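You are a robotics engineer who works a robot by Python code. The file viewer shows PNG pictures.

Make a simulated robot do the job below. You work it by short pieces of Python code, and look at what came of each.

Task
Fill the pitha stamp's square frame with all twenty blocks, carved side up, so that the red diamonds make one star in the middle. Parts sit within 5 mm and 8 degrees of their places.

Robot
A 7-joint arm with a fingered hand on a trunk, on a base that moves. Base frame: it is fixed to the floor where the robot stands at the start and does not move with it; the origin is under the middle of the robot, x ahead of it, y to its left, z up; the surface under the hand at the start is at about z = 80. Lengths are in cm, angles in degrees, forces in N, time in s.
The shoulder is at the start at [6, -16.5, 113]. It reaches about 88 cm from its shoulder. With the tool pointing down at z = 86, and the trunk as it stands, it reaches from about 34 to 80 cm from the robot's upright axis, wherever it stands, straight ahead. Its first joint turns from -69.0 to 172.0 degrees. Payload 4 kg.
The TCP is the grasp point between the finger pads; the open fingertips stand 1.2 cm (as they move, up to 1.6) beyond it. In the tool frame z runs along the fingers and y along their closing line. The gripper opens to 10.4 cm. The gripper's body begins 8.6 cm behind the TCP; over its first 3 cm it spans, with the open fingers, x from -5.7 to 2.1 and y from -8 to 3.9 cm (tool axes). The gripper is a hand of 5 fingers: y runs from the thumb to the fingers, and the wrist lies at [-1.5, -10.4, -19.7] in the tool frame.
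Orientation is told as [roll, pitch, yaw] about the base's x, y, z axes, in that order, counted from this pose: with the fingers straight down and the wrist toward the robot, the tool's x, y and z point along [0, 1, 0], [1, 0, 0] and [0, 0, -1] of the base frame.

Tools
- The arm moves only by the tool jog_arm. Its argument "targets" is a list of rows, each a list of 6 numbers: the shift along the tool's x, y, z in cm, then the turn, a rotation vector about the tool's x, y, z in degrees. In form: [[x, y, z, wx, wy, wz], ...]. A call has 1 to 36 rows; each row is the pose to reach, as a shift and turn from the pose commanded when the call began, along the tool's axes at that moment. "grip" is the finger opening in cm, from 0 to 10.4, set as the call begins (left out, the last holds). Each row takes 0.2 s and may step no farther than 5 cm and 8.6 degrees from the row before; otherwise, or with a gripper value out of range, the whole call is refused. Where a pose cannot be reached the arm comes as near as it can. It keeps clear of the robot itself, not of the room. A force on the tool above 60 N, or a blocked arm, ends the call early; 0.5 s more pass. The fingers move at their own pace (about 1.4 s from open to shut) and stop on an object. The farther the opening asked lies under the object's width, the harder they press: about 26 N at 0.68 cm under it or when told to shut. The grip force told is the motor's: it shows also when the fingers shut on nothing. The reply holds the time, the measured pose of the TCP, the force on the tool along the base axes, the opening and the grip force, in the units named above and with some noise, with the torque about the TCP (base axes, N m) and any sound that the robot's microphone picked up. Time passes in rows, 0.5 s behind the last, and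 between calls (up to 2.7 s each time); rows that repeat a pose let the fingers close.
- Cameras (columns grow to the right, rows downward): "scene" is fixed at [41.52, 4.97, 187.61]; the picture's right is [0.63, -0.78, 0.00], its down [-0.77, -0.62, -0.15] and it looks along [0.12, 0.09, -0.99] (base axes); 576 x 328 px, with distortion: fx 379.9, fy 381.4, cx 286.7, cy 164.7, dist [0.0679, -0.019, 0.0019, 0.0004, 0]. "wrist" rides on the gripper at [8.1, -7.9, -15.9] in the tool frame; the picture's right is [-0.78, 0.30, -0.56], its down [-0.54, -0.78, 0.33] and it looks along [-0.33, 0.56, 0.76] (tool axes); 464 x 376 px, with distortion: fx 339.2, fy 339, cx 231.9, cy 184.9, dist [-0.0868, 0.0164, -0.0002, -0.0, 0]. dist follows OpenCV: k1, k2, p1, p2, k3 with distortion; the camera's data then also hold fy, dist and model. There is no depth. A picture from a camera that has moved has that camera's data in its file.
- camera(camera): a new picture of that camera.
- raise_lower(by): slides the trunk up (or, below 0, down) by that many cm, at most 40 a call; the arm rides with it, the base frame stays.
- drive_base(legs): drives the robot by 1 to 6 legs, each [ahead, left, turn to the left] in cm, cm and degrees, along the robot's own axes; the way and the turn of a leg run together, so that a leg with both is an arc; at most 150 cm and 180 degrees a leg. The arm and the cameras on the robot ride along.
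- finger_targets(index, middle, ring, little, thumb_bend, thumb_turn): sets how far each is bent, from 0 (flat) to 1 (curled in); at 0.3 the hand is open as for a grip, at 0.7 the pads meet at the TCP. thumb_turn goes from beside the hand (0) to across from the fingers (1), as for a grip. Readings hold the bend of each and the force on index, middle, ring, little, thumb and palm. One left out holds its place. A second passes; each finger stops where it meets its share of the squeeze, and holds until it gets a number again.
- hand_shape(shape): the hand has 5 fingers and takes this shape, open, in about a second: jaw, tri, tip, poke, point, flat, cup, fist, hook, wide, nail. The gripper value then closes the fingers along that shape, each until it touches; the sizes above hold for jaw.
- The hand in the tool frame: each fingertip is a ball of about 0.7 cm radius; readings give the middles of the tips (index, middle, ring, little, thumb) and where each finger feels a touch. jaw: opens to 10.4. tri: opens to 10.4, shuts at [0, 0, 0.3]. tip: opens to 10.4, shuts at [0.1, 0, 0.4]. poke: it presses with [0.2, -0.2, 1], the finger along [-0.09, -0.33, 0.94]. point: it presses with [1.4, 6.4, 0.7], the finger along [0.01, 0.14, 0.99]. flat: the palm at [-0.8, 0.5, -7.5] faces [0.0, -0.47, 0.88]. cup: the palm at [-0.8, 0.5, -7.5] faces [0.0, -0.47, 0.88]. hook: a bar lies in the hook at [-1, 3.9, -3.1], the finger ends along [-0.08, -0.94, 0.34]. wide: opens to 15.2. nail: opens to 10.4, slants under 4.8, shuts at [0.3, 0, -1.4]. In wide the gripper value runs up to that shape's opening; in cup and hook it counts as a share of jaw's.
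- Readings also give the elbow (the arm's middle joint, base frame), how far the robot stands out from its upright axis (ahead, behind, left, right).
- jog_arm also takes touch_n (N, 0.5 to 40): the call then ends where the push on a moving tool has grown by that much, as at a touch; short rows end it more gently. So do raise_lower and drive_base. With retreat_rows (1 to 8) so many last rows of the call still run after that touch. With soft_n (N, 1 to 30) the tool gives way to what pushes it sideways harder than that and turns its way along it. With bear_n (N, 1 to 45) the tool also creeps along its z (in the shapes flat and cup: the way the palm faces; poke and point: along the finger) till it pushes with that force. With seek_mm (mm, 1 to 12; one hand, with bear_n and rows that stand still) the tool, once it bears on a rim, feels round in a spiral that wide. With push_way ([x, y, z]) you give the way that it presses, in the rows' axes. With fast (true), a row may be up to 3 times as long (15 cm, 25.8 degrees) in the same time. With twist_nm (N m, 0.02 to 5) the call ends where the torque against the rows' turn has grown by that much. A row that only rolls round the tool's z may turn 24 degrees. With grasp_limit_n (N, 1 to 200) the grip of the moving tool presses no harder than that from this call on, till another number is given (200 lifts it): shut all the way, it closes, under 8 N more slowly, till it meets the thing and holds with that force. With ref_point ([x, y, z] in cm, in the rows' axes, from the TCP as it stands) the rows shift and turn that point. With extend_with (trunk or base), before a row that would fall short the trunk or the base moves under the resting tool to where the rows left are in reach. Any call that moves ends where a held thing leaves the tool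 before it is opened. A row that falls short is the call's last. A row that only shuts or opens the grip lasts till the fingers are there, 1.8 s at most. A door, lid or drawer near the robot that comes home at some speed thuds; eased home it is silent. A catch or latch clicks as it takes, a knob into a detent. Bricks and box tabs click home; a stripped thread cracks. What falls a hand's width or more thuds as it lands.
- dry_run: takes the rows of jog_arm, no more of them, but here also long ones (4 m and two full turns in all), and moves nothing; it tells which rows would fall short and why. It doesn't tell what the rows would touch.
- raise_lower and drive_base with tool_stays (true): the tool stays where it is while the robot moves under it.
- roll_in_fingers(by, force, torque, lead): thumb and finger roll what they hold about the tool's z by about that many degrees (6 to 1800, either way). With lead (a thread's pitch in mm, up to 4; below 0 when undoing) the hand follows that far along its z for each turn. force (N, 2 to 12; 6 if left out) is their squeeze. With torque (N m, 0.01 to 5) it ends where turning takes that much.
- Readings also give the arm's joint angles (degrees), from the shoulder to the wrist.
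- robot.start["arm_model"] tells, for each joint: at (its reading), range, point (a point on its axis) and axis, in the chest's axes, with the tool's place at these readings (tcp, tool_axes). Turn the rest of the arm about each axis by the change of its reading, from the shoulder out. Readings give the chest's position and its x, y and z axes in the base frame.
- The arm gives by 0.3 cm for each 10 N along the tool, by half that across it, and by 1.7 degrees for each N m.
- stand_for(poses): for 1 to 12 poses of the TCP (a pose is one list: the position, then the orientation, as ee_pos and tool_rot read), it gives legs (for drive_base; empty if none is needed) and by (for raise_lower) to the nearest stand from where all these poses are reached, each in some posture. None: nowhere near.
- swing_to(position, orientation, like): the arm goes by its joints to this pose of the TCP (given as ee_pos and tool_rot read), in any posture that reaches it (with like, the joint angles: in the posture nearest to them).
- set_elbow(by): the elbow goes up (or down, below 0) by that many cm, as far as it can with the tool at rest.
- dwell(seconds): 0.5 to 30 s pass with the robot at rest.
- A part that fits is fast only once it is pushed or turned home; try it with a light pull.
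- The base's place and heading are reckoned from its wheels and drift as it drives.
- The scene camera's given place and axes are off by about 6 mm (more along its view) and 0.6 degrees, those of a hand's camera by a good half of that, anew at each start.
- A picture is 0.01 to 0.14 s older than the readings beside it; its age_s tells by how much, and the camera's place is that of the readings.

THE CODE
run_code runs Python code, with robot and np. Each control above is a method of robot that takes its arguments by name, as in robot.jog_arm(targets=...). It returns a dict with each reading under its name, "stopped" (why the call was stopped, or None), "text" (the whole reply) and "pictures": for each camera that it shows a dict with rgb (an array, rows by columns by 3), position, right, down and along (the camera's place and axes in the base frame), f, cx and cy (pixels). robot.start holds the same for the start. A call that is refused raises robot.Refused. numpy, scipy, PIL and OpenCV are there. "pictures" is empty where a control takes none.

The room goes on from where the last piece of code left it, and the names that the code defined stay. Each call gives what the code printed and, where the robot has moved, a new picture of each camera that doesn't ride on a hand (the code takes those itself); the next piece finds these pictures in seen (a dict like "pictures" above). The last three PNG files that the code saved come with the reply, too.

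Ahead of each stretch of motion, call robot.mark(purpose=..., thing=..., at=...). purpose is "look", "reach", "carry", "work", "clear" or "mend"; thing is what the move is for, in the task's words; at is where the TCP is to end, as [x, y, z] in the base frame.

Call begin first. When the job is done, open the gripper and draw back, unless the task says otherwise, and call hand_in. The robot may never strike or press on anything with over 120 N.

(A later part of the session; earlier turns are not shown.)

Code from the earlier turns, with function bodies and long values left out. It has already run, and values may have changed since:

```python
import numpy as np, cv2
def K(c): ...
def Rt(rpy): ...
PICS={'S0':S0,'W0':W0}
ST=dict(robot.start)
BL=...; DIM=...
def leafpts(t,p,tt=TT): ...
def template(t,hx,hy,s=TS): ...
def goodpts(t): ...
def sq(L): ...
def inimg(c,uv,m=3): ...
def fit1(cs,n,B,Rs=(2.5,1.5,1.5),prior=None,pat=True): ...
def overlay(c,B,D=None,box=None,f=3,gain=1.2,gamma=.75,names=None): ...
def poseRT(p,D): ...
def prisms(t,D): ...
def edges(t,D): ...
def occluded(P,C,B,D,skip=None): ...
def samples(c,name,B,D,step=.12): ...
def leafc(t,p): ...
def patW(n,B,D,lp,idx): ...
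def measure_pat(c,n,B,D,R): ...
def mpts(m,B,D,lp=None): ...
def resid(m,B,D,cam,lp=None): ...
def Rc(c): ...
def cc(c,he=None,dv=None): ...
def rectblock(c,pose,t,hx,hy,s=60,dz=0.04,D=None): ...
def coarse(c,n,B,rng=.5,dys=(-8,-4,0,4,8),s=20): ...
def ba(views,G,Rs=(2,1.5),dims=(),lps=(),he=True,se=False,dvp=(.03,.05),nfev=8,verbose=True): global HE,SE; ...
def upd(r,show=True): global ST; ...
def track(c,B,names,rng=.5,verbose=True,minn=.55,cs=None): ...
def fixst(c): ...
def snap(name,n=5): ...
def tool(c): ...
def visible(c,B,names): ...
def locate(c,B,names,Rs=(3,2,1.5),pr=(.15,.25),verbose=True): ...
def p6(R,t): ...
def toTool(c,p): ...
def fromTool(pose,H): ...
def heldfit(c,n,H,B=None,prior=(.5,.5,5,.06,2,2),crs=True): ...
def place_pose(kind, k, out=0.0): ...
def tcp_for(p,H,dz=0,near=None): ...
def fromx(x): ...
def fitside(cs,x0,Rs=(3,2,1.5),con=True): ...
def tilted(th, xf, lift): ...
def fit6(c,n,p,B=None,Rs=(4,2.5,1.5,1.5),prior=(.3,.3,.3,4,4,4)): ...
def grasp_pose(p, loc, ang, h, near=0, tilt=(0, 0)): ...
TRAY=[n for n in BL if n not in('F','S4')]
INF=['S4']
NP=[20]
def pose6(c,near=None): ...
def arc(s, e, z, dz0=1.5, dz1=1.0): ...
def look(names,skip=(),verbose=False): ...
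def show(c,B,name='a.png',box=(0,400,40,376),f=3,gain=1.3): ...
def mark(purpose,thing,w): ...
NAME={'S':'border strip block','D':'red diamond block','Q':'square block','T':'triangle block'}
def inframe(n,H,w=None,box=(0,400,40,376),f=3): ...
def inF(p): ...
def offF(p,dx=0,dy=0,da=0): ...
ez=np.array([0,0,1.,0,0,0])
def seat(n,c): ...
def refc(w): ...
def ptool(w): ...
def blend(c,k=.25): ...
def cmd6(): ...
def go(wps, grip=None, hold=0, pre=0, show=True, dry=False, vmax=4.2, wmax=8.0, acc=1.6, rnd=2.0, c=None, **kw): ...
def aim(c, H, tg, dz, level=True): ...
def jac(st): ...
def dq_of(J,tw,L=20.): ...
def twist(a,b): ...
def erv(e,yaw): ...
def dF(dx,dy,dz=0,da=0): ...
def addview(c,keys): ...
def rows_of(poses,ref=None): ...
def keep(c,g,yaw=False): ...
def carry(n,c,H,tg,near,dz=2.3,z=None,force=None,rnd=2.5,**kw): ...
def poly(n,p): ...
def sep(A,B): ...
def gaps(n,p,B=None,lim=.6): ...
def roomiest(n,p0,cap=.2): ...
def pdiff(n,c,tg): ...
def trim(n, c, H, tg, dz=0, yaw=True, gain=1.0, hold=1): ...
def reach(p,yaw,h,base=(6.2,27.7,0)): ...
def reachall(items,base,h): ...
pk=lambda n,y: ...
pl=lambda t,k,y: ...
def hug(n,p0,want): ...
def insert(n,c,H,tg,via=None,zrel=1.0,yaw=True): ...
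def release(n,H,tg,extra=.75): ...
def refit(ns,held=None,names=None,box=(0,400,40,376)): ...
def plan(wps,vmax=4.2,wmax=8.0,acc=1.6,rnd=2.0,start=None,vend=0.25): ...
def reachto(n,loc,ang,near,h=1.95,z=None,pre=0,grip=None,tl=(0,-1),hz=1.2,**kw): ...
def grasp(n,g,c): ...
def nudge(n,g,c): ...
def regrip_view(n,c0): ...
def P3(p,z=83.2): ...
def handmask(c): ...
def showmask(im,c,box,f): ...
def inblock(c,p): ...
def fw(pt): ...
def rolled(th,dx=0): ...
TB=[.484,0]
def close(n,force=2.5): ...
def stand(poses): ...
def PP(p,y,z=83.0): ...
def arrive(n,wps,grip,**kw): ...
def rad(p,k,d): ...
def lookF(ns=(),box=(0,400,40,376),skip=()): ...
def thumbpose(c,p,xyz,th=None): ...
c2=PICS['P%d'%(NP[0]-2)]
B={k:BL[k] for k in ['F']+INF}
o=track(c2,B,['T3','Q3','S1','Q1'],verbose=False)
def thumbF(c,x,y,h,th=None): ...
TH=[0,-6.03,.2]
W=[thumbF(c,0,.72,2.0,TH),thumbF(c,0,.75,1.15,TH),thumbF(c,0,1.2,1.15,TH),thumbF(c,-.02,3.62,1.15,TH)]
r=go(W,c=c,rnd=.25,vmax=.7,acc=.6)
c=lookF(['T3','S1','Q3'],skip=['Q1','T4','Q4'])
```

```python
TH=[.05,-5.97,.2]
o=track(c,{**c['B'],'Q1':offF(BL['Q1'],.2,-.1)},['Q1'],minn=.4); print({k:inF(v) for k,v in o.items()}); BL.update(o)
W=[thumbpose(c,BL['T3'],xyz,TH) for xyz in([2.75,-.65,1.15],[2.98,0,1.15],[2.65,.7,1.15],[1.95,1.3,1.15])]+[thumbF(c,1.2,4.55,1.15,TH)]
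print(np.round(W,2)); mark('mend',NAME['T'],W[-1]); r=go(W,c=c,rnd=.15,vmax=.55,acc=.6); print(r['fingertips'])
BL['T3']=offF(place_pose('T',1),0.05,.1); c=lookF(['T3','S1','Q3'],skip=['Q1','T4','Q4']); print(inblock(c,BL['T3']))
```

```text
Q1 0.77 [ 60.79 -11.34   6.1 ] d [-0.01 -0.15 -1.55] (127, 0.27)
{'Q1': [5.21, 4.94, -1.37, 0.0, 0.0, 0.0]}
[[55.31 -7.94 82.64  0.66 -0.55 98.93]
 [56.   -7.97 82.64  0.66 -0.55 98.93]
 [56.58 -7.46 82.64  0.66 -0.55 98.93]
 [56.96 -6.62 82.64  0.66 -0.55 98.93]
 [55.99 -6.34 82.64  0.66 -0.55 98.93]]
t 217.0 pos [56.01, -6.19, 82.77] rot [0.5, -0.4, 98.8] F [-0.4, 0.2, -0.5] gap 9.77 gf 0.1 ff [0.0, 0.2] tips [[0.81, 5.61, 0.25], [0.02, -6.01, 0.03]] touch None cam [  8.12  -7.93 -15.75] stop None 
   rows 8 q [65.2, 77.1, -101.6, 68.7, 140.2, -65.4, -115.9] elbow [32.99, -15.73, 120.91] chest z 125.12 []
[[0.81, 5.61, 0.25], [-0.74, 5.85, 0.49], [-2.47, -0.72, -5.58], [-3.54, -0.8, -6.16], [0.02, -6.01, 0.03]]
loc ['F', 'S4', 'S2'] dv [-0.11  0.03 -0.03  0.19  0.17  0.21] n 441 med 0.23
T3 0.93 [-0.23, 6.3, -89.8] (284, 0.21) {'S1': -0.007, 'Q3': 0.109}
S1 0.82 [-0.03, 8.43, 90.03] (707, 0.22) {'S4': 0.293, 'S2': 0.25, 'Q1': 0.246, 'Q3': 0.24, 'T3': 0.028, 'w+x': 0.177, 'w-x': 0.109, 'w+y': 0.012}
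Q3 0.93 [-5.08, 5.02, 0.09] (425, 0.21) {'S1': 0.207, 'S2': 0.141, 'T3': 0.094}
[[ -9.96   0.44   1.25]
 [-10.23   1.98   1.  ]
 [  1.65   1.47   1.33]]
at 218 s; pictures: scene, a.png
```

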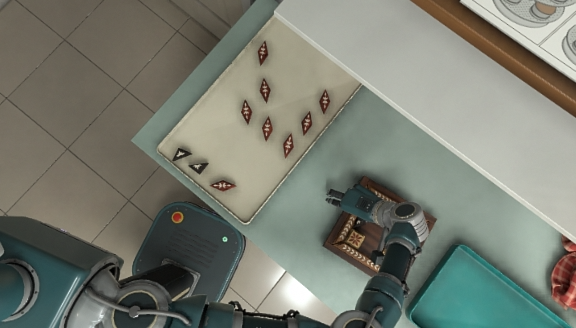

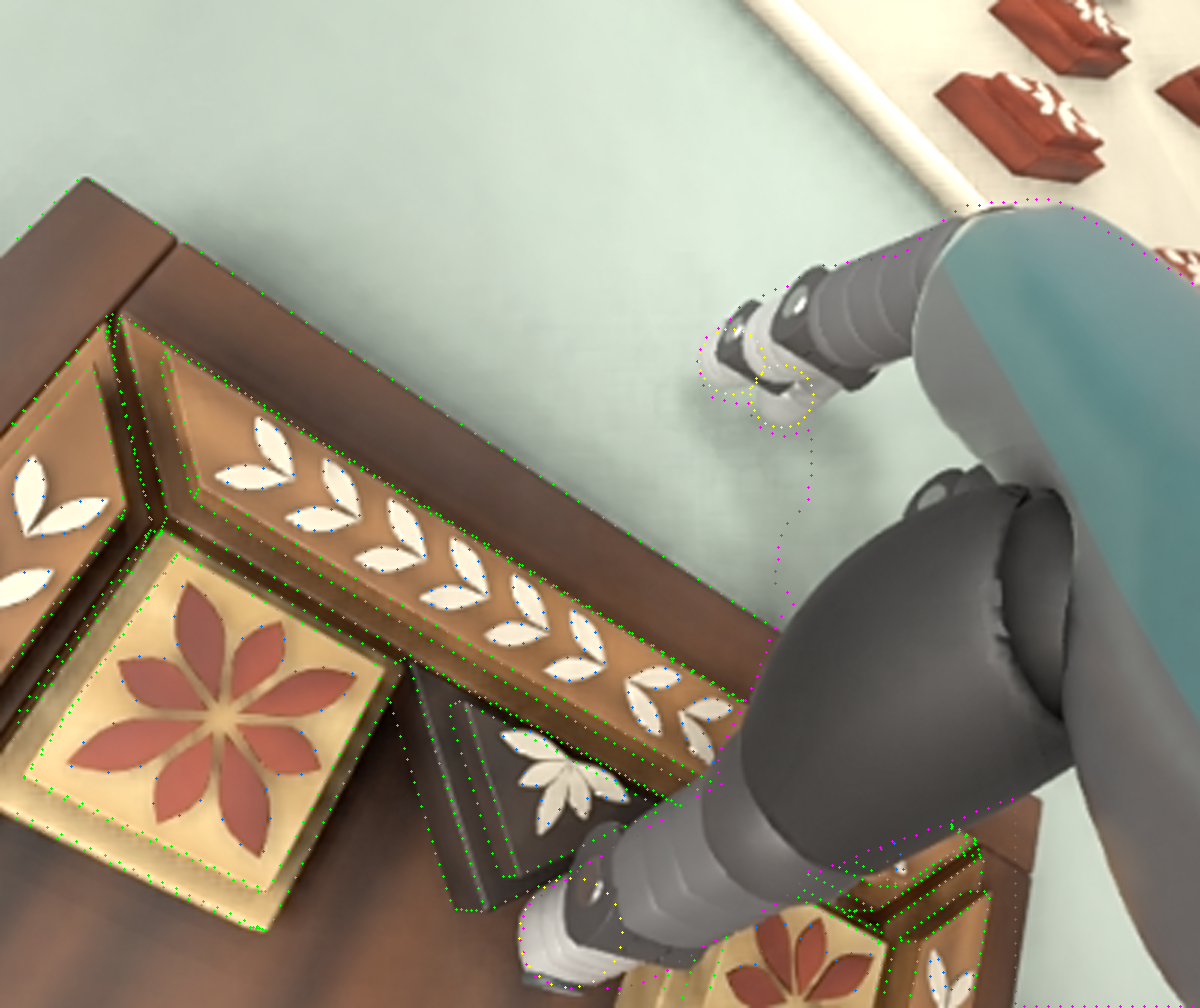

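```python
s=cmd6(); w=s+dF(.1,-.15,2.6); mark('clear',NAME['T'],w); r=go([w],vmax=1.6,acc=1.2,show=False)
c=lookF(['T3','Q3','Q1'],skip=['T4','Q4'])
TP=[.13,0]; PIN=np.array([0,-.07,.36])
g=grasp_pose(BL['T1'],TP,0,1.98,near=61,tilt=(0,-1)); mark('reach',NAME['T'],g)
c=arrive('T1',arc(cmd6(),g+ez*1.3,86.5),2.0)
g=grasp_pose(BL['T1'],TP,0,1.98,near=61,tilt=(0,-1)); print(g,pose6(c),ST['fingertips'])
```

```text
loc ['F', 'S4', 'S1', 'S2'] dv [-0.04  0.02  0.05  0.19  0.07  0.1 ] n 1157 med 0.16
T3 0.95 [-0.25, 6.3, -89.71] (311, 0.22) {'S1': 0.025, 'Q3': 0.073}
Q3 0.92 [-5.09, 5.02, 0.15] (398, 0.21) {'S1': 0.203, 'S2': 0.134, 'T3': 0.075}
Q1 0.79 [5.21, 4.95, -1.56] (57, 0.17) {'S4': 0.026, 'S1': 0.227, 'T4': 0.276}
17 every row is in reach
t 225.4 pos [38.48, 39.92, 84.08] rot [-0.1, -1.0, 60.9] F [-0.4, 0.5, -0.3] gap 2.11 gf 0.1 ff [0.0, 0.1] tips [[0.86, 1.75, 0.4], [-0.04, -1.81, 0.29]] touch None cam [  8.2   -7.84 -15.82] stop None 
   rows 17 q [49.9, 40.4, -94.8, 128.1, 16.9, -60.4, 53.6] elbow [41.34, -1.02, 107.65] chest z 125.17 []
loc ['T1', 'T2'] dv [ 0.06 -0.04 -0.05 -0.03  0.01  0.13] n 410 med 0.14
T1 0.87 [38.29 39.78 60.54] d [ 0.   -0.   -0.35] (214, 0.11)
arm err [ 0.14  0.01 -0.28 -0.18  0.08  0.25] [[2.02, 0.76, 2.99], [1.97, -0.9, 2.96], [-1.53, -0.17, 3.04]]
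[38.38598932 39.94851626 83.00458073  0.         -1.         60.54378356] [38.52360153 39.96156493 84.02499086 -0.17740459 -0.91673573 61.14394784] [[0.86, 1.75, 0.4], [-0.8, 1.68, 0.43], [-2.52, -0.86, -5.66], [-3.6, -0.91, -6.19], [-0.04, -1.81, 0.29]]
at 225 s; pictures: scene, a.png
```

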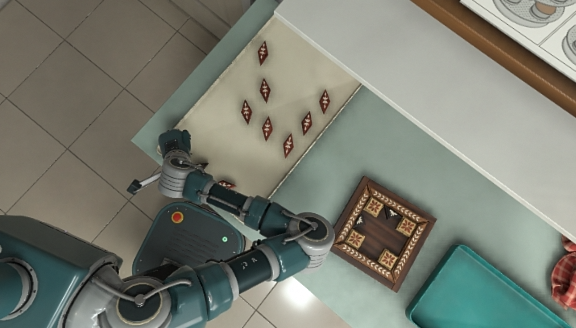

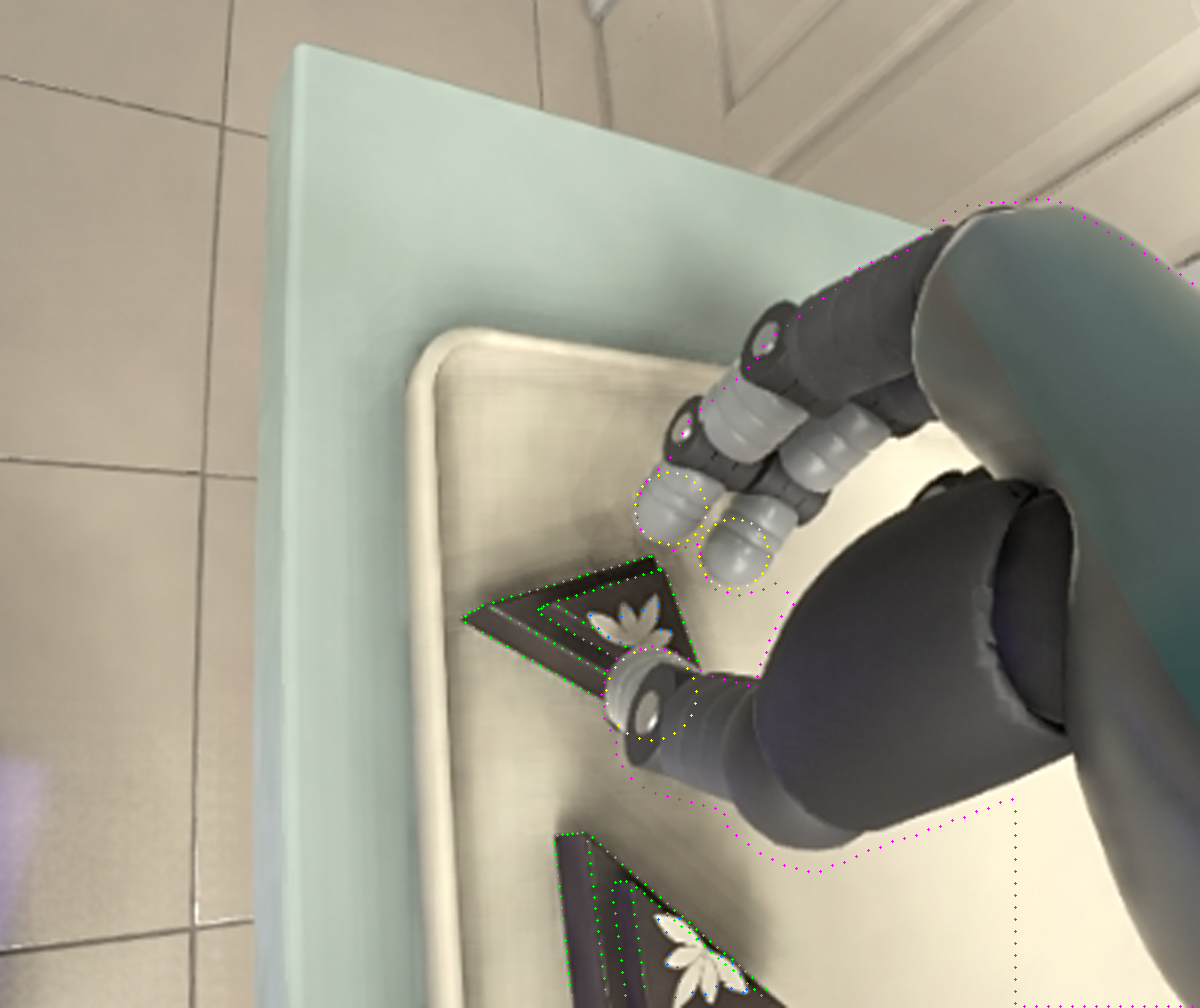

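```python
c=grasp('T1',g,c); print(ST['finger forces'])
```

```text
before closing [[1.92, 0.98, 2.04], [1.87, -0.68, 2.01], [-1.63, 0.05, 2.09]] ff [0.1, 0.0] err [-0.1   0.03  0.07  0.04 -0.08 -0.13] dv [-0.06 -0.01 -0.06  0.06  0.01  0.01]
[0.1, 0.6, 0.0, 0.0, 0.0, 0.0]
at 227 s; pictures: scene, a.png
```

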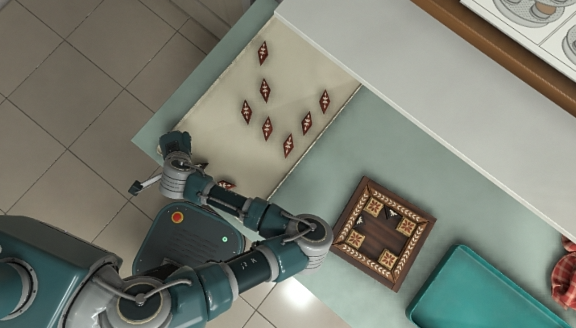

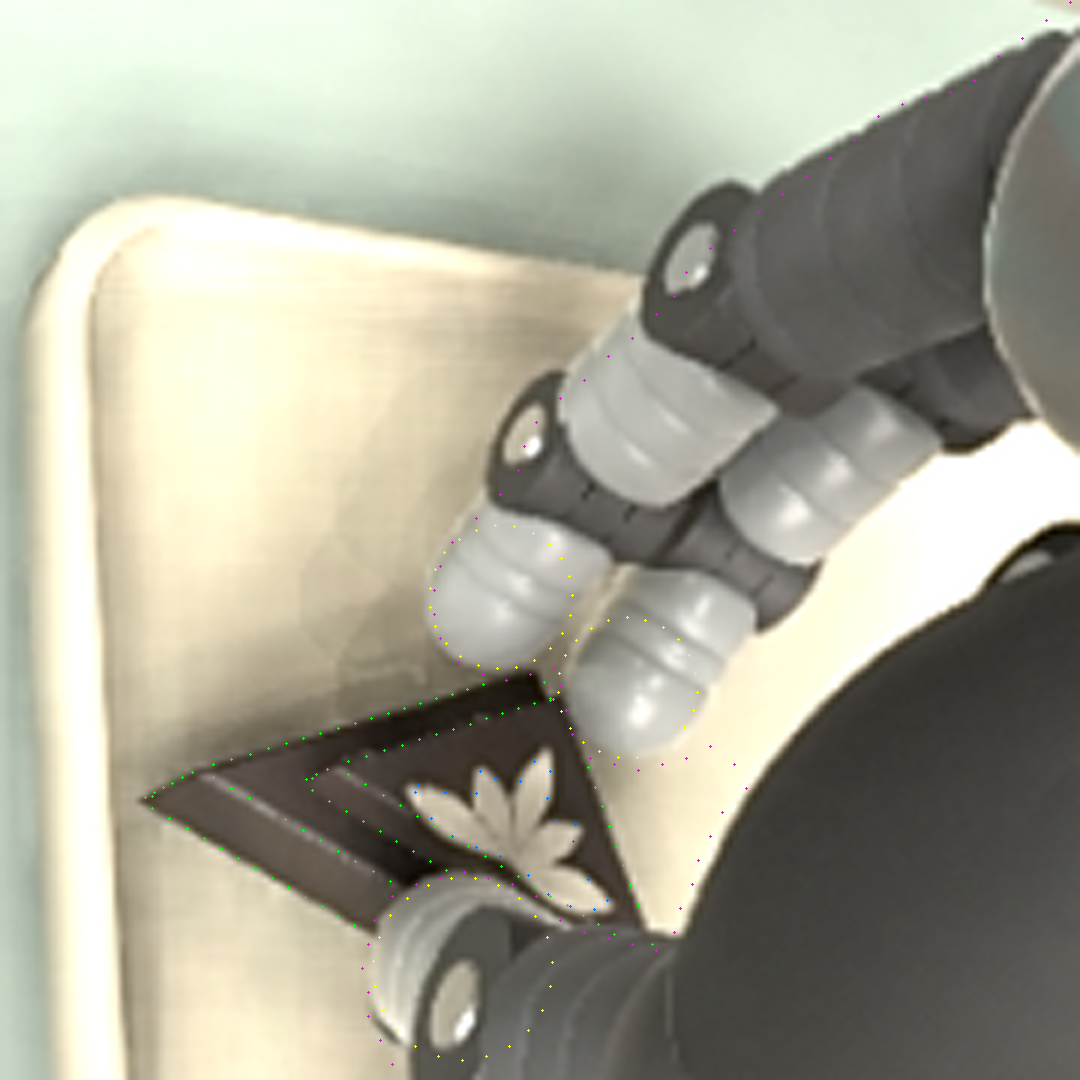

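```python
def touchblock(c,p):
    R,t=poseRT(np.array(p),DIM); pt,Rl=tool(c); return [None if x is None else ((pt+Rl@np.array(x)-t)@R).round(2).tolist() for x in (c['st'].get('touch') or [])]
print(ST.get('touch'),touchblock(c,BL['T1']))
g2=g.copy(); c=nudge('T1',g2,c); print(ST['finger forces'],touchblock(c,BL['T1']))
```

```text
[None, [-0.5, 1.51, 1.08], None, None, None] [None, [1.71, -0.38, 1.36], None, None, None]
nudged [[1.97, 0.93, 2.15], [1.95, -0.81, 2.16], [-1.59, 0.01, 2.19]] ff [0.0, 0.1] err [-0.04  0.05  0.18  0.02 -0.17 -0.16]
[0.0, 3.1, 0.1, 0.0, 0.1, 0.0] [None, [1.74, -0.43, 1.46], None, None, None]
at 227 s; pictures: scene
```

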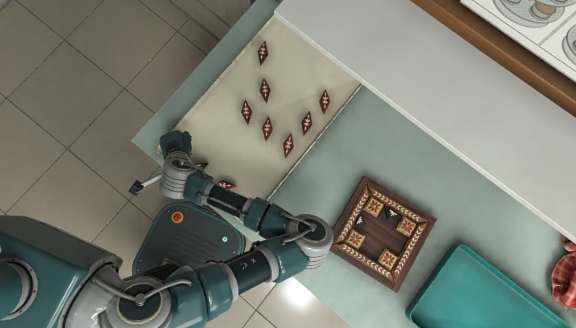

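```python
TB0=[.21,0]; mark('reach',NAME['T'],grasp_pose(BL['T1'],TB0,0,1.15,near=61))
r=go([cmd6()+ez*.25],grip=3.0,hold=1,show=False)
c=look(TRAY,skip=['T1'],verbose=True); BL.update(track(c,BL,['T1'])); c=look(TRAY,verbose=True); print(inblock(c,BL['T1']),r['finger forces'])
g=grasp_pose(BL['T1'],TB0,0,1.15,near=61,tilt=(0,-1)); c=grasp('T1',g,c); print(ST['finger forces'])
```

```text
loc ['T2'] dv [ 0.01 -0.    0.03  0.02  0.03  0.  ] n 196 med 0.14
T1 0.88 [38.3  39.72 60.25] d [ 0.01 -0.06 -0.29] (250, 0.12)
loc ['T1', 'T2'] dv [ 0.   -0.    0.03  0.01  0.02  0.03] n 442 med 0.13
[[ 2.46  0.76  2.15]
 [ 2.61 -0.81  2.18]
 [-1.83 -0.03  2.16]] [0.0, 0.0, 0.0, 0.1, 0.0, 0.0]
before closing [[2.28, 0.83, 1.18], [2.36, -0.87, 1.11], [-2.14, 0.01, 1.21]] ff [0.0, 0.1] err [-0.1  -0.1   0.03 -0.06 -0.02  0.  ] dv [ 0.02 -0.01  0.01 -0.03  0.04  0.07]
[0.0, 0.1, 0.1, 0.0, 0.1, 0.1]
at 229 s; pictures: scene, a.png
```

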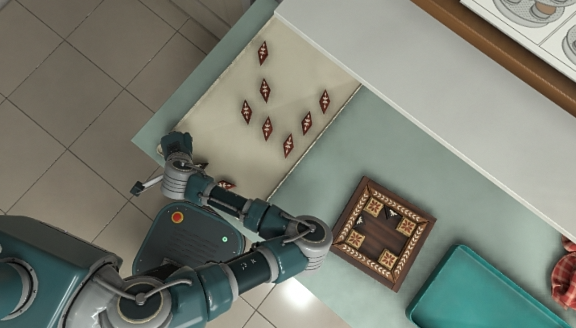

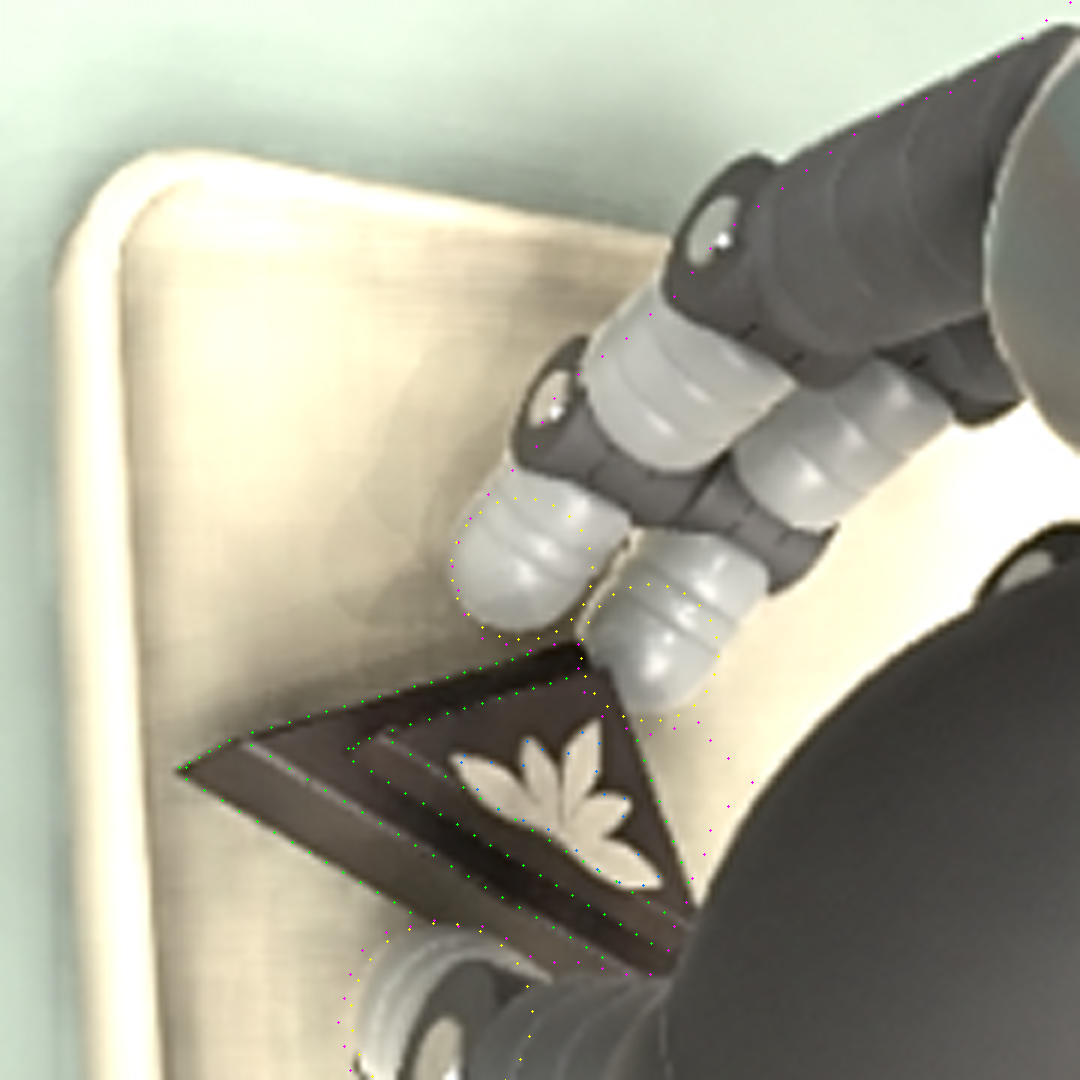

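```python
c,H=close('T1',3.0); print(touchblock(c,c['B']['T1']))
```

```text
t 230.3 pos [38.25, 39.81, 82.35] rot [-0.1, -1.0, 60.9] F [0.3, 0.4, 0.3] gap 2.06 gf 3.4 ff [1.5, 2.5] tips [[0.9, 1.71, 0.4], [0.01, -1.86, 0.24]] touch [[0.55, 1.32, 0.41], [-0.55, 1.18, 0.32], None, None, [-0.03, -1.27, 0.36]] cam [  8.13  -7.82 -15.68] stop None 
[1.5, 1.4, 0.0, 0.1, 2.5, 0.0]
T1 0.87 [38.11 39.65 61.5 ] d [-0.19 -0.07  1.25] (213, 0.19)
fit6 T1 [ 0.01 -0.02 -0.   -0.62 -0.04 -0.32] 215 0.17
tips in block [[2.0, 0.79, 1.19], [1.86, -0.98, 1.09], [-1.58, -0.09, 1.26]] H [ 0.101 -0.315  1.543]
[[1.61, 0.44, 1.17], [1.46, -0.66, 1.26], None, None, [-0.98, -0.13, 1.16]]
at 230 s; pictures: scene, a.png
```

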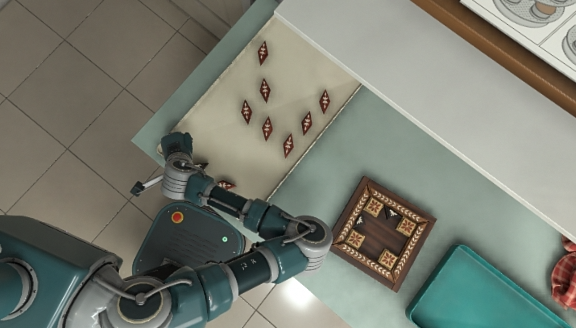

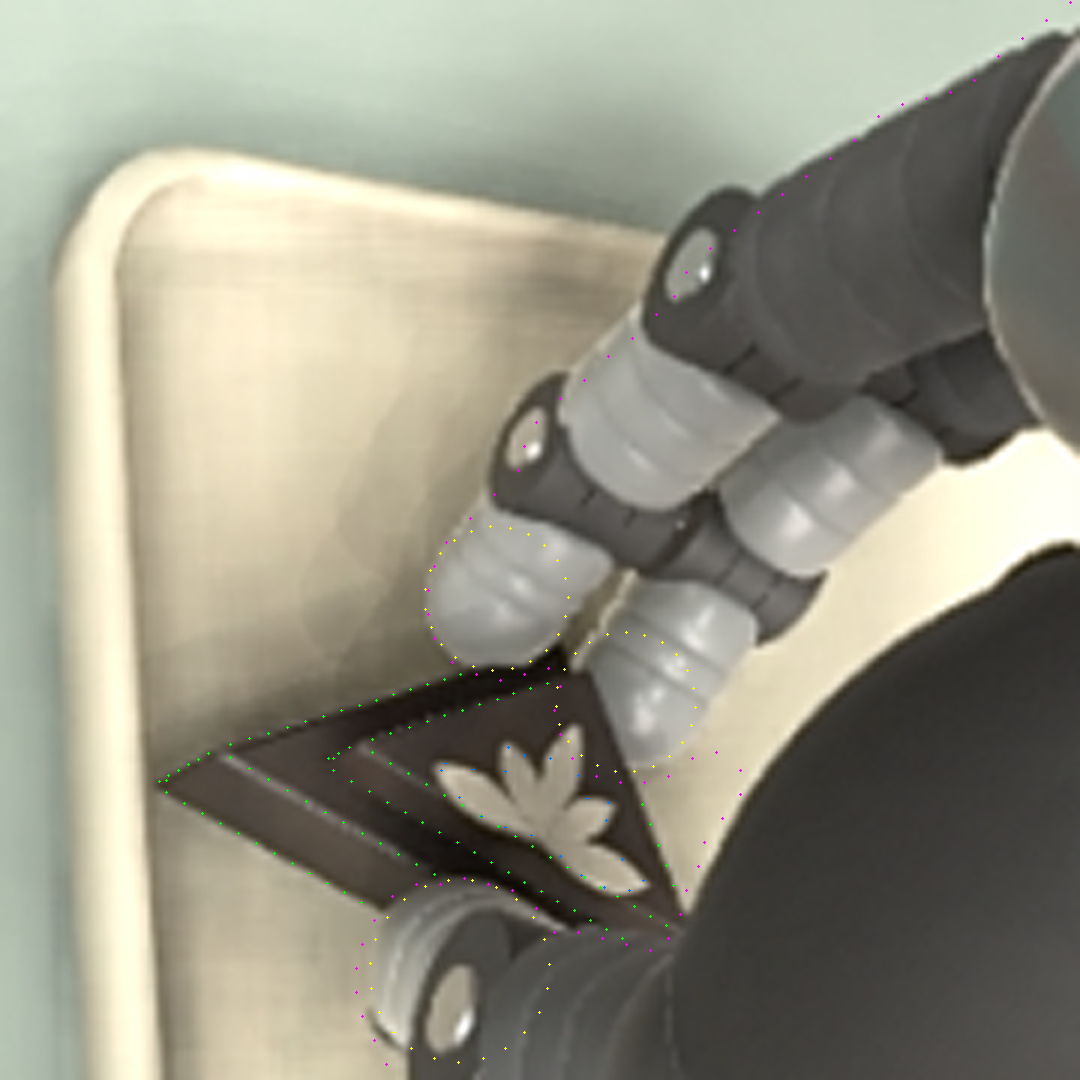

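```python
tg=hug('T1',place_pose('T',2)+[0,0,-360],{'S2':.15}); print(inF(tg),gaps('T1',tg))
assert go(arc(cmd6(),tcp_for(tg,H,1.8,7.5),86.0),dry=True,rnd=2.5)
c,H=carry('T1',c,H,tg,7.5,dz=2.6,z=86.0); print(pdiff('T1',c,tg),gaps('T1',c['B']['T1']))
```

```text
[-6.19, -0.0, -0.0, 0.0, 0.0, 0.0] {'S2': 0.15, 'Q4': 0.156, 'Q3': 0.13}
20 every row is in reach
t 234.5 pos [50.33, -17.76, 85.46] rot [0.3, -1.6, 7.3] F [0.3, 0.5, 0.4] gap 2.02 gf 3.5 ff [1.4, 2.6] tips [[0.9, 1.71, 0.4], [-0.07, -1.84, 0.29]] touch [[0.5, 1.29, 0.46], [-0.54, 1.16, 0.36], None, None, [-0.11, -1.21, 0.28]] cam [  8.06  -7.76 -15.8 ] stop None 
   rows 20 q [44.9, 105.6, -97.1, 99.5, 12.9, 1.5, 81.1] elbow [19.3, -20.03, 130.09] chest z 125.21 []
loc ['F', 'S4', 'S1', 'S3', 'S2', 'Q1', 'Q4', 'Q3', 'T4', 'T3'] dv [-0.05  0.05 -0.04 -0.02  0.09  0.1 ] n 4151 med 0.15
fit6 T1 [ 0.03 -0.01  0.04 -1.16 -1.07 -0.66] 211 0.1
score 0.93 pose [-6.23, -0.07, 2.5, 2.64, -1.25, -0.84] tips [[2.07, 0.74, 1.14], [1.85, -1.01, 1.0], [-1.52, -0.07, 1.2]] slip [-0.067 -0.022 -0.037] [-0.9 -1.3 -2.4]
arm err [-0.01 -0.    0.    0.08  0.01  0.15]
[ 0.03031683  0.06455601 -2.50462384] {'S2': -0.005, 'Q4': 0.036, 'Q3': 0.282}
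at 235 s; pictures: scene, a.png
```

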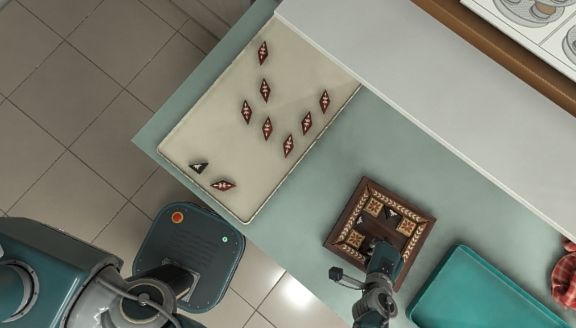

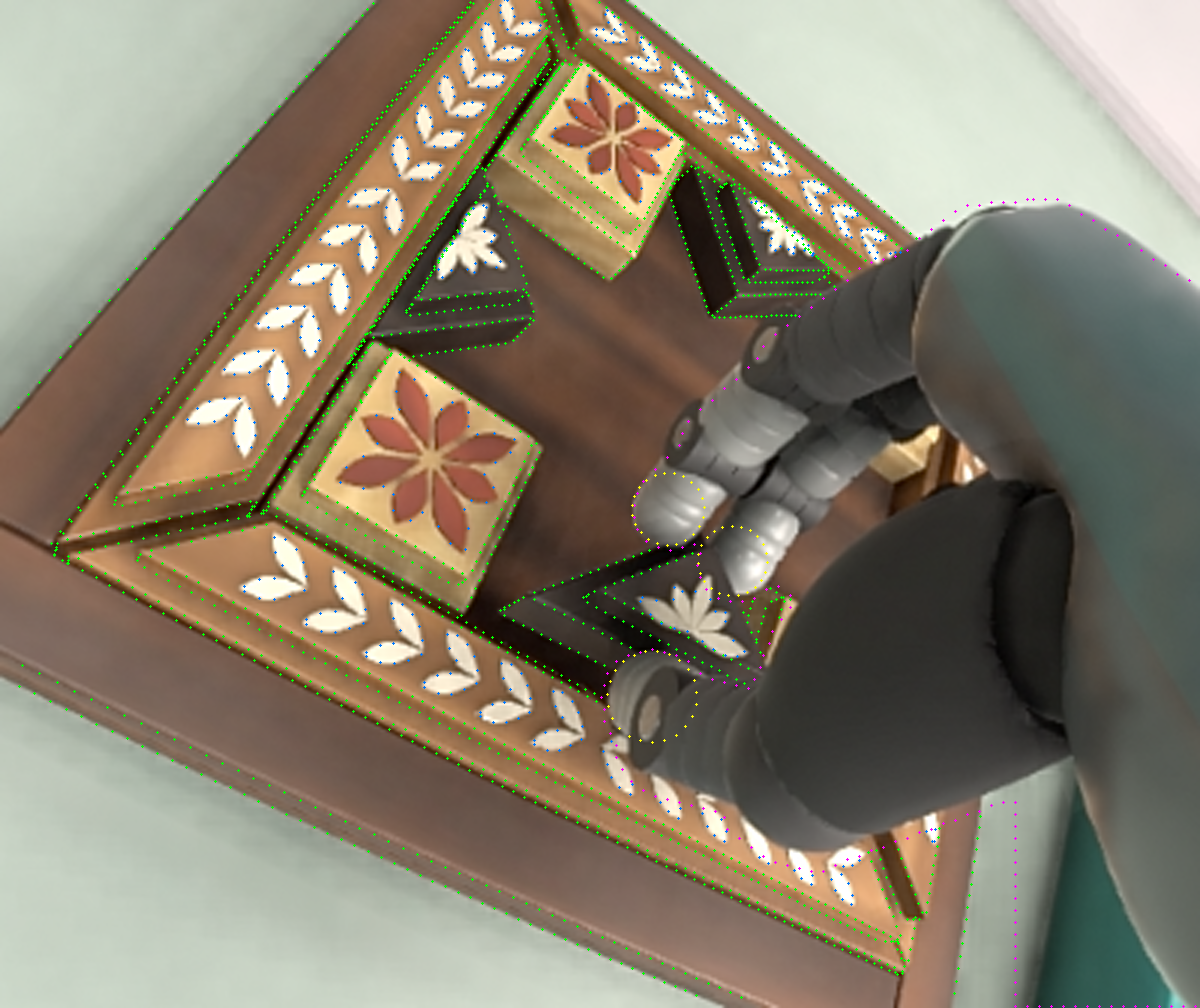

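```python
tg=offF(hug('T1',place_pose('T',2)+[0,0,-360],{'S2':.14}),0,-.01); c,H=trim('T1',c,H,tg,dz=-.62); print(ST['joint angles'])
```

```text
t 235.4 F [-0.1, -0.4, -0.8] ff [1.3, 2.4] gap 2.05 step [ 0.02  0.04 -0.62  0.    0.   -2.5 ]
loc ['F', 'S4', 'S1', 'S3', 'S2', 'Q1', 'Q3', 'T4', 'T3'] dv [ 0.09 -0.03  0.    0.02 -0.02  0.1 ] n 4066 med 0.16
fit6 T1 [-0.01 -0.02  0.03 -0.84 -0.28 -0.36] 207 0.1
score 0.92 pose [-6.31, 0.08, -0.32, 2.05, -2.09, -0.97] tips [[1.97, 0.78, 1.15], [1.87, -1.0, 0.95], [-1.51, -0.07, 1.17]] slip [-0.019 -0.007 -0.029] [-0.2 -0.9  0.3]
arm err [-0.12  0.1  -0.    0.03  0.04  0.02]
gaps {'S2': 0.018, 'Q4': 0.315, 'Q3': 0.105} off [ 0.13 -0.08  0.32]
[49.6, 105.2, -101.3, 100.1, 13.6, -1.3, 81.2]
at 235 s; pictures: scene, a.png
```

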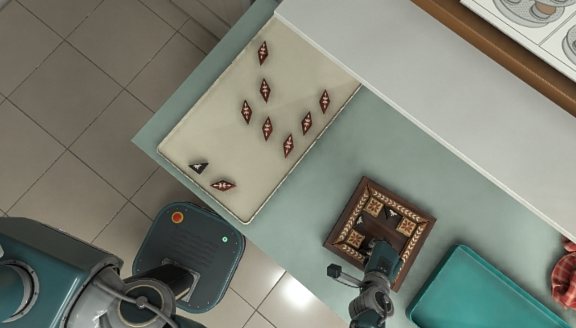

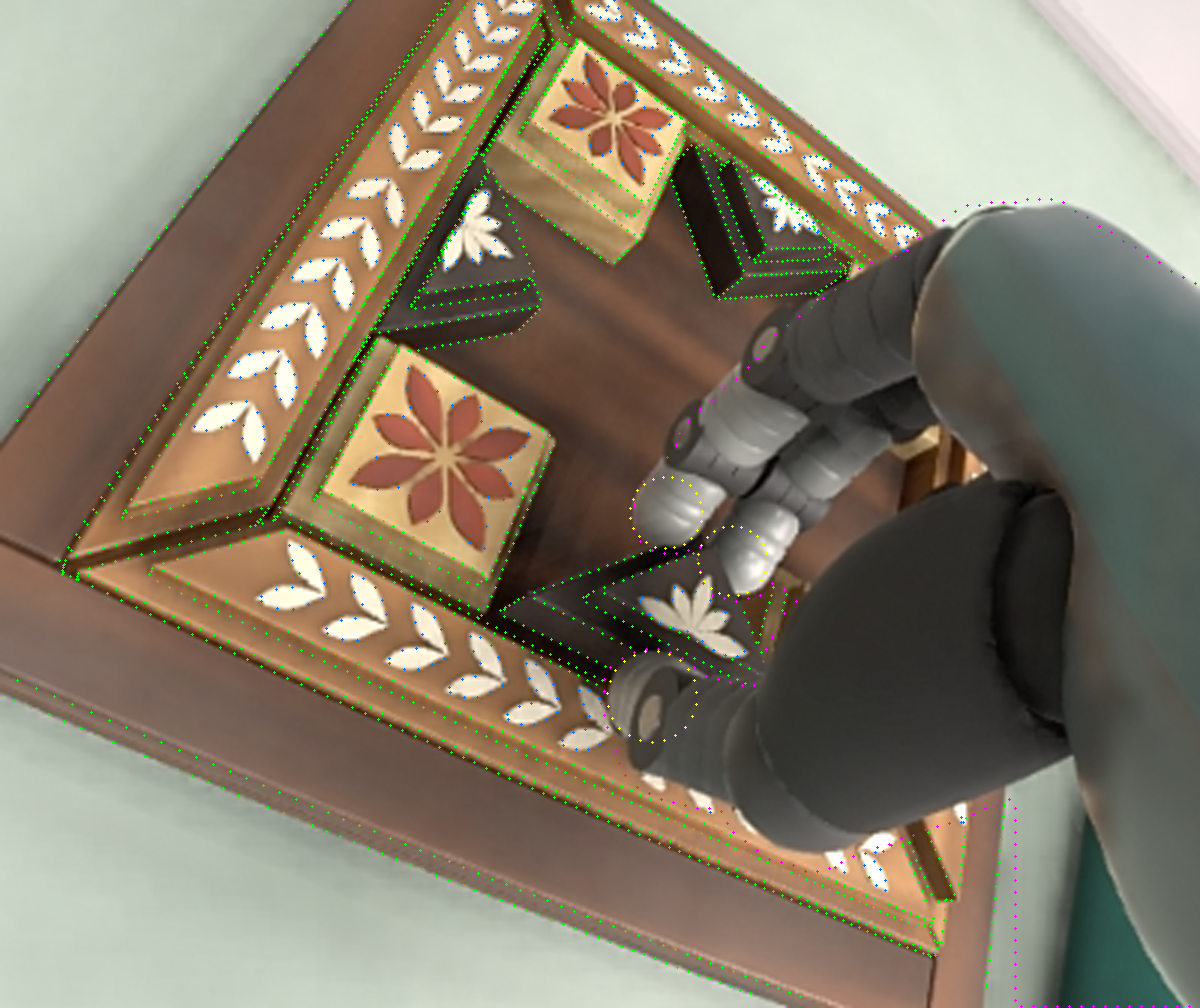

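```python
c,H=trim('T1',c,H,tg,dz=-.14,yaw=False,hold=0)
assert min(gaps('T1',c['B']['T1']).values())>.06
mark('clear',NAME['T'],cmd6()); c=release('T1',H,tg,extra=.75); print(ST['finger_gap'],ST['fingertips'])
```

```text
t 235.9 F [-0.9, -0.1, -0.3] ff [1.4, 2.1] gap 2.1 step [ 0.13 -0.08 -0.14  0.    0.    0.  ]
loc ['F', 'S4', 'S1', 'S3', 'S2', 'Q1', 'Q3', 'T4', 'T3'] dv [-0.04 -0.01  0.02 -0.04  0.04  0.05] n 4119 med 0.16
fit6 T1 [-0.01  0.02 -0.   -0.    0.52 -0.88] 202 0.08
score 0.91 pose [-6.21, -0.11, -1.22, 1.98, -2.07, -0.46] tips [[1.96, 0.79, 1.17], [1.89, -0.99, 0.97], [-1.49, -0.09, 1.29]] slip [ 0.022 -0.01   0.002] [0.5 0.  0.9]
arm err [ 0.01 -0.11  0.08 -0.05 -0.01 -0.02]
gaps {'S2': 0.075, 'Q4': 0.148, 'Q3': 0.225} off [0.   0.09 1.22]
fit6 T1 [-0.04  0.06  0.18 -0.36 -1.33 -0.22] 219 0.1
t 237.2 landed 0.95 [-5.98, -0.0, 0.99, 0.0, 0.0, 0.0] (215, 0.15) 6dof [-6.02, 0.07, 0.77, 0.18, -0.55, -1.26] gaps {'S2': 0.313, 'Q4': 0.125, 'Q3': 0.15} ff [0.1, 0.1] []
2.62 [[0.95, 2.01, 0.48], [-0.9, 1.97, 0.37], [-2.52, -0.74, -5.71], [-3.69, -0.78, -6.33], [-0.08, -2.11, 0.31]]
at 237 s; pictures: scene, a.png
```

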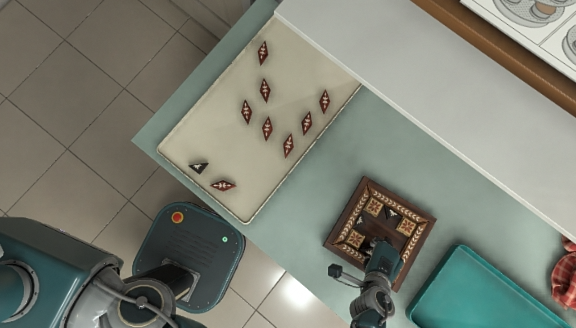

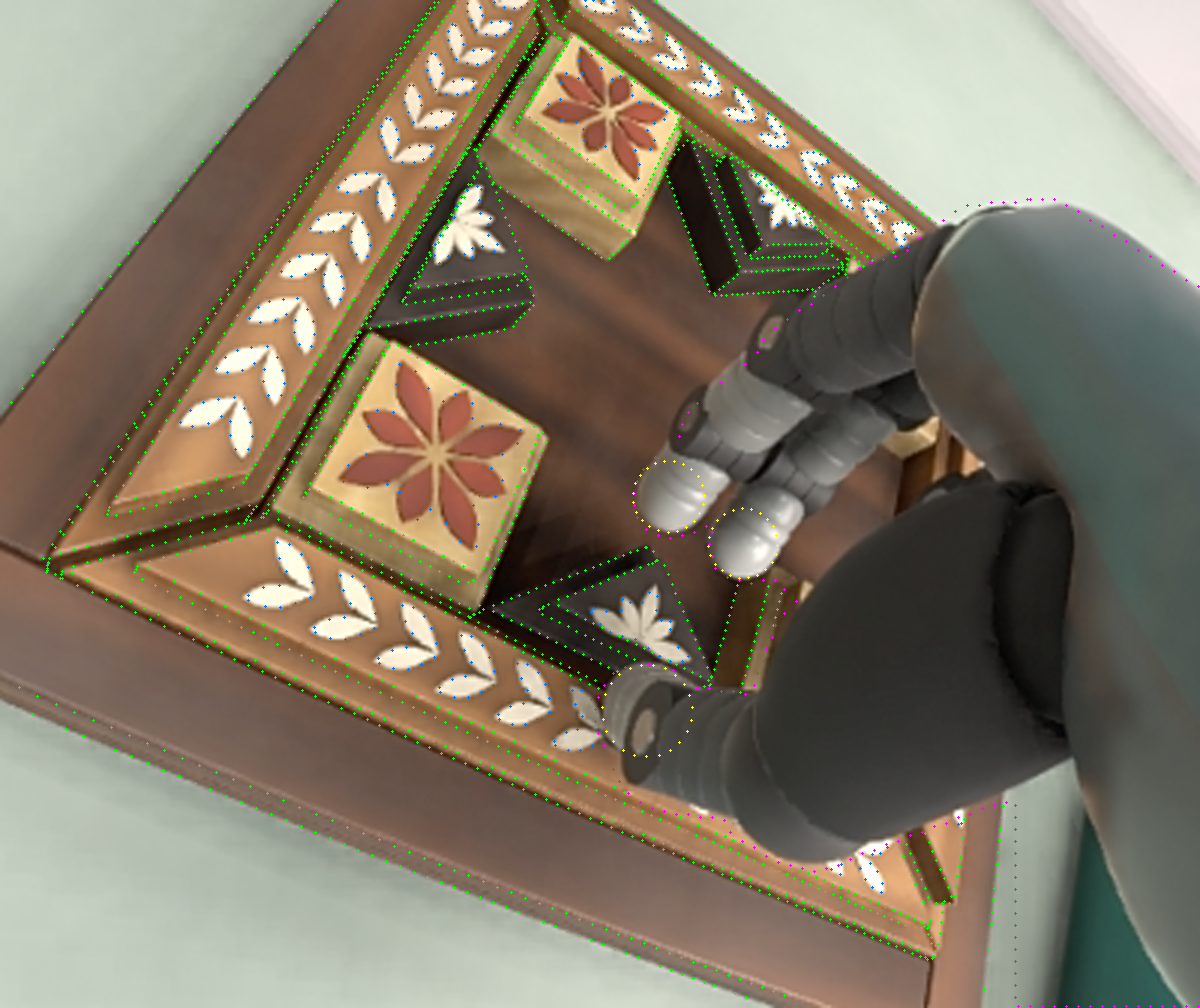

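```python
g=grasp_pose(BL['T2'],TB,180,1.15,near=47,tilt=(0,-1)); mark('reach',NAME['T'],g)
c=arrive('T2',arc(cmd6(),g+ez*2.2,86.2),3.7)
g=grasp_pose(BL['T2'],TB,180,1.15,near=47,tilt=(0,-1)); print(g,pose6(c),ST['fingertips'])
```

```text
18 every row is in reach
t 241.3 pos [38.25, 33.34, 84.32] rot [-0.3, -1.1, 46.7] F [-0.1, -1.0, -0.5] gap 3.69 gf 0.1 ff [0.0, 0.0] tips [[0.93, 2.48, 0.41], [0.0, -2.56, 0.26]] touch None cam [  8.17  -8.01 -15.7 ] stop None 
   rows 18 q [50.5, 49.7, -101.6, 135.7, 5.3, -65.8, 71.0] elbow [39.57, -5.75, 110.0] chest z 125.22 []
loc ['D1', 'D8', 'T2'] dv [ 0.07 -0.01 -0.02  0.01  0.    0.04] n 941 med 0.1
T2 0.94 [  38.48   33.5  -133.22] d [-0.    0.   -0.04] (336, 0.08)
arm err [ 0.06  0.09 -0.2  -0.29 -0.17 -0.05] [[-2.17, -0.94, 3.15], [-2.23, 0.85, 3.13], [2.87, -0.01, 3.2]]
[38.18955038 33.19568904 82.17458073  0.         -1.         46.77521127] [38.2475737  33.27982258 84.17761234 -0.290829   -1.16956986 46.76812556] [[0.93, 2.48, 0.41], [-0.86, 2.54, 0.44], [-2.52, -0.67, -5.6], [-3.6, -0.78, -6.21], [0.0, -2.56, 0.26]]
at 241 s; pictures: scene, a.png
```

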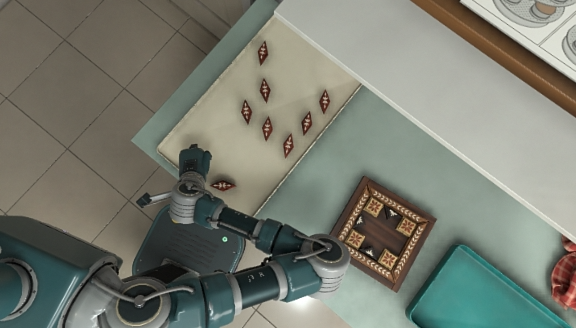

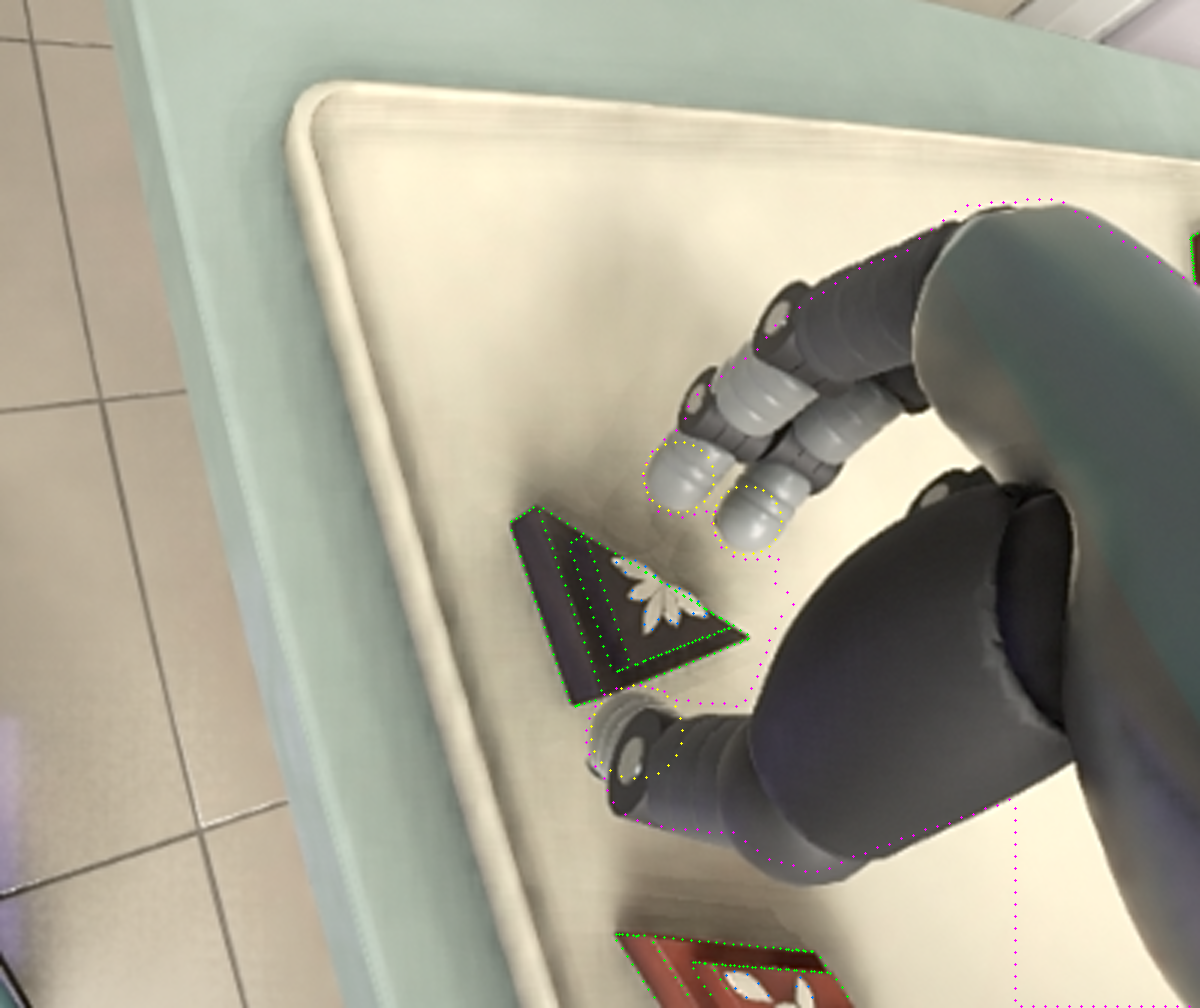

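```python
c=grasp('T2',g,c); tb=inblock(c,BL['T2'])
if abs(tb[2,1])>.09 or abs(tb[:,2].mean()-1.13)>.13: c=nudge('T2',g,c)
c,H=close('T2',3.0); print(touchblock(c,c['B']['T2']))
tg=hug('T2',place_pose('T',3)+[0,0,-360],{'S3':.15}); print(inF(tg),gaps('T2',tg))
go(arc(cmd6(),tcp_for(tg,H,1.8,-82.5),86.0),dry=True,rnd=2.5)
```

```text
before closing [[-2.12, -0.98, 1.28], [-2.18, 0.81, 1.26], [2.92, -0.05, 1.35]] ff [0.0, 0.0] err [-0.    0.07  0.14 -0.04  0.12 -0.  ] dv [ 0.13 -0.01 -0.02 -0.01 -0.08  0.04]
nudged [[-2.03, -0.97, 1.17], [-2.09, 0.82, 1.15], [3.01, -0.05, 1.23]] ff [0.0, 0.0] err [-0.06  0.    0.03  0.01 -0.06 -0.03]
t 244.5 pos [38.07, 33.25, 82.18] rot [-0.3, -1.1, 46.7] F [0.7, -1.2, -0.9] gap 0.09 gf 0.1 ff [0.0, 0.1] tips [[0.93, 0.31, 0.45], [0.03, -1.06, 0.34]] touch None cam [  8.09  -7.97 -15.86] stop None 
[0.0, 0.1, 0.0, 0.0, 0.1, 0.0]
T2 not seen -1.0
Traceback (most recent call last):
  File "code144", line 3, in <module>
    c,H=close('T2',3.0); print(touchblock(c,c['B']['T2']))
        ~~~~~^^^^^^^^^^
  File "code115", line 5, in close
    p=fit6(c,n,o[n],Bv,Rs=(1.5,1.5),prior=(.3,.3,.05,2,2,2)); H=toTool(c,p); print('tips in block',inblock(c,p).tolist(),'H',H[1].round(3)); Bv[n]=p; c['B']=Bv; show(c,Bv,box=(140,320,110,290),f=6,gain=1.5)
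               ~^^^
KeyError: 'T2'
at 245 s; pictures: scene, a.png
```

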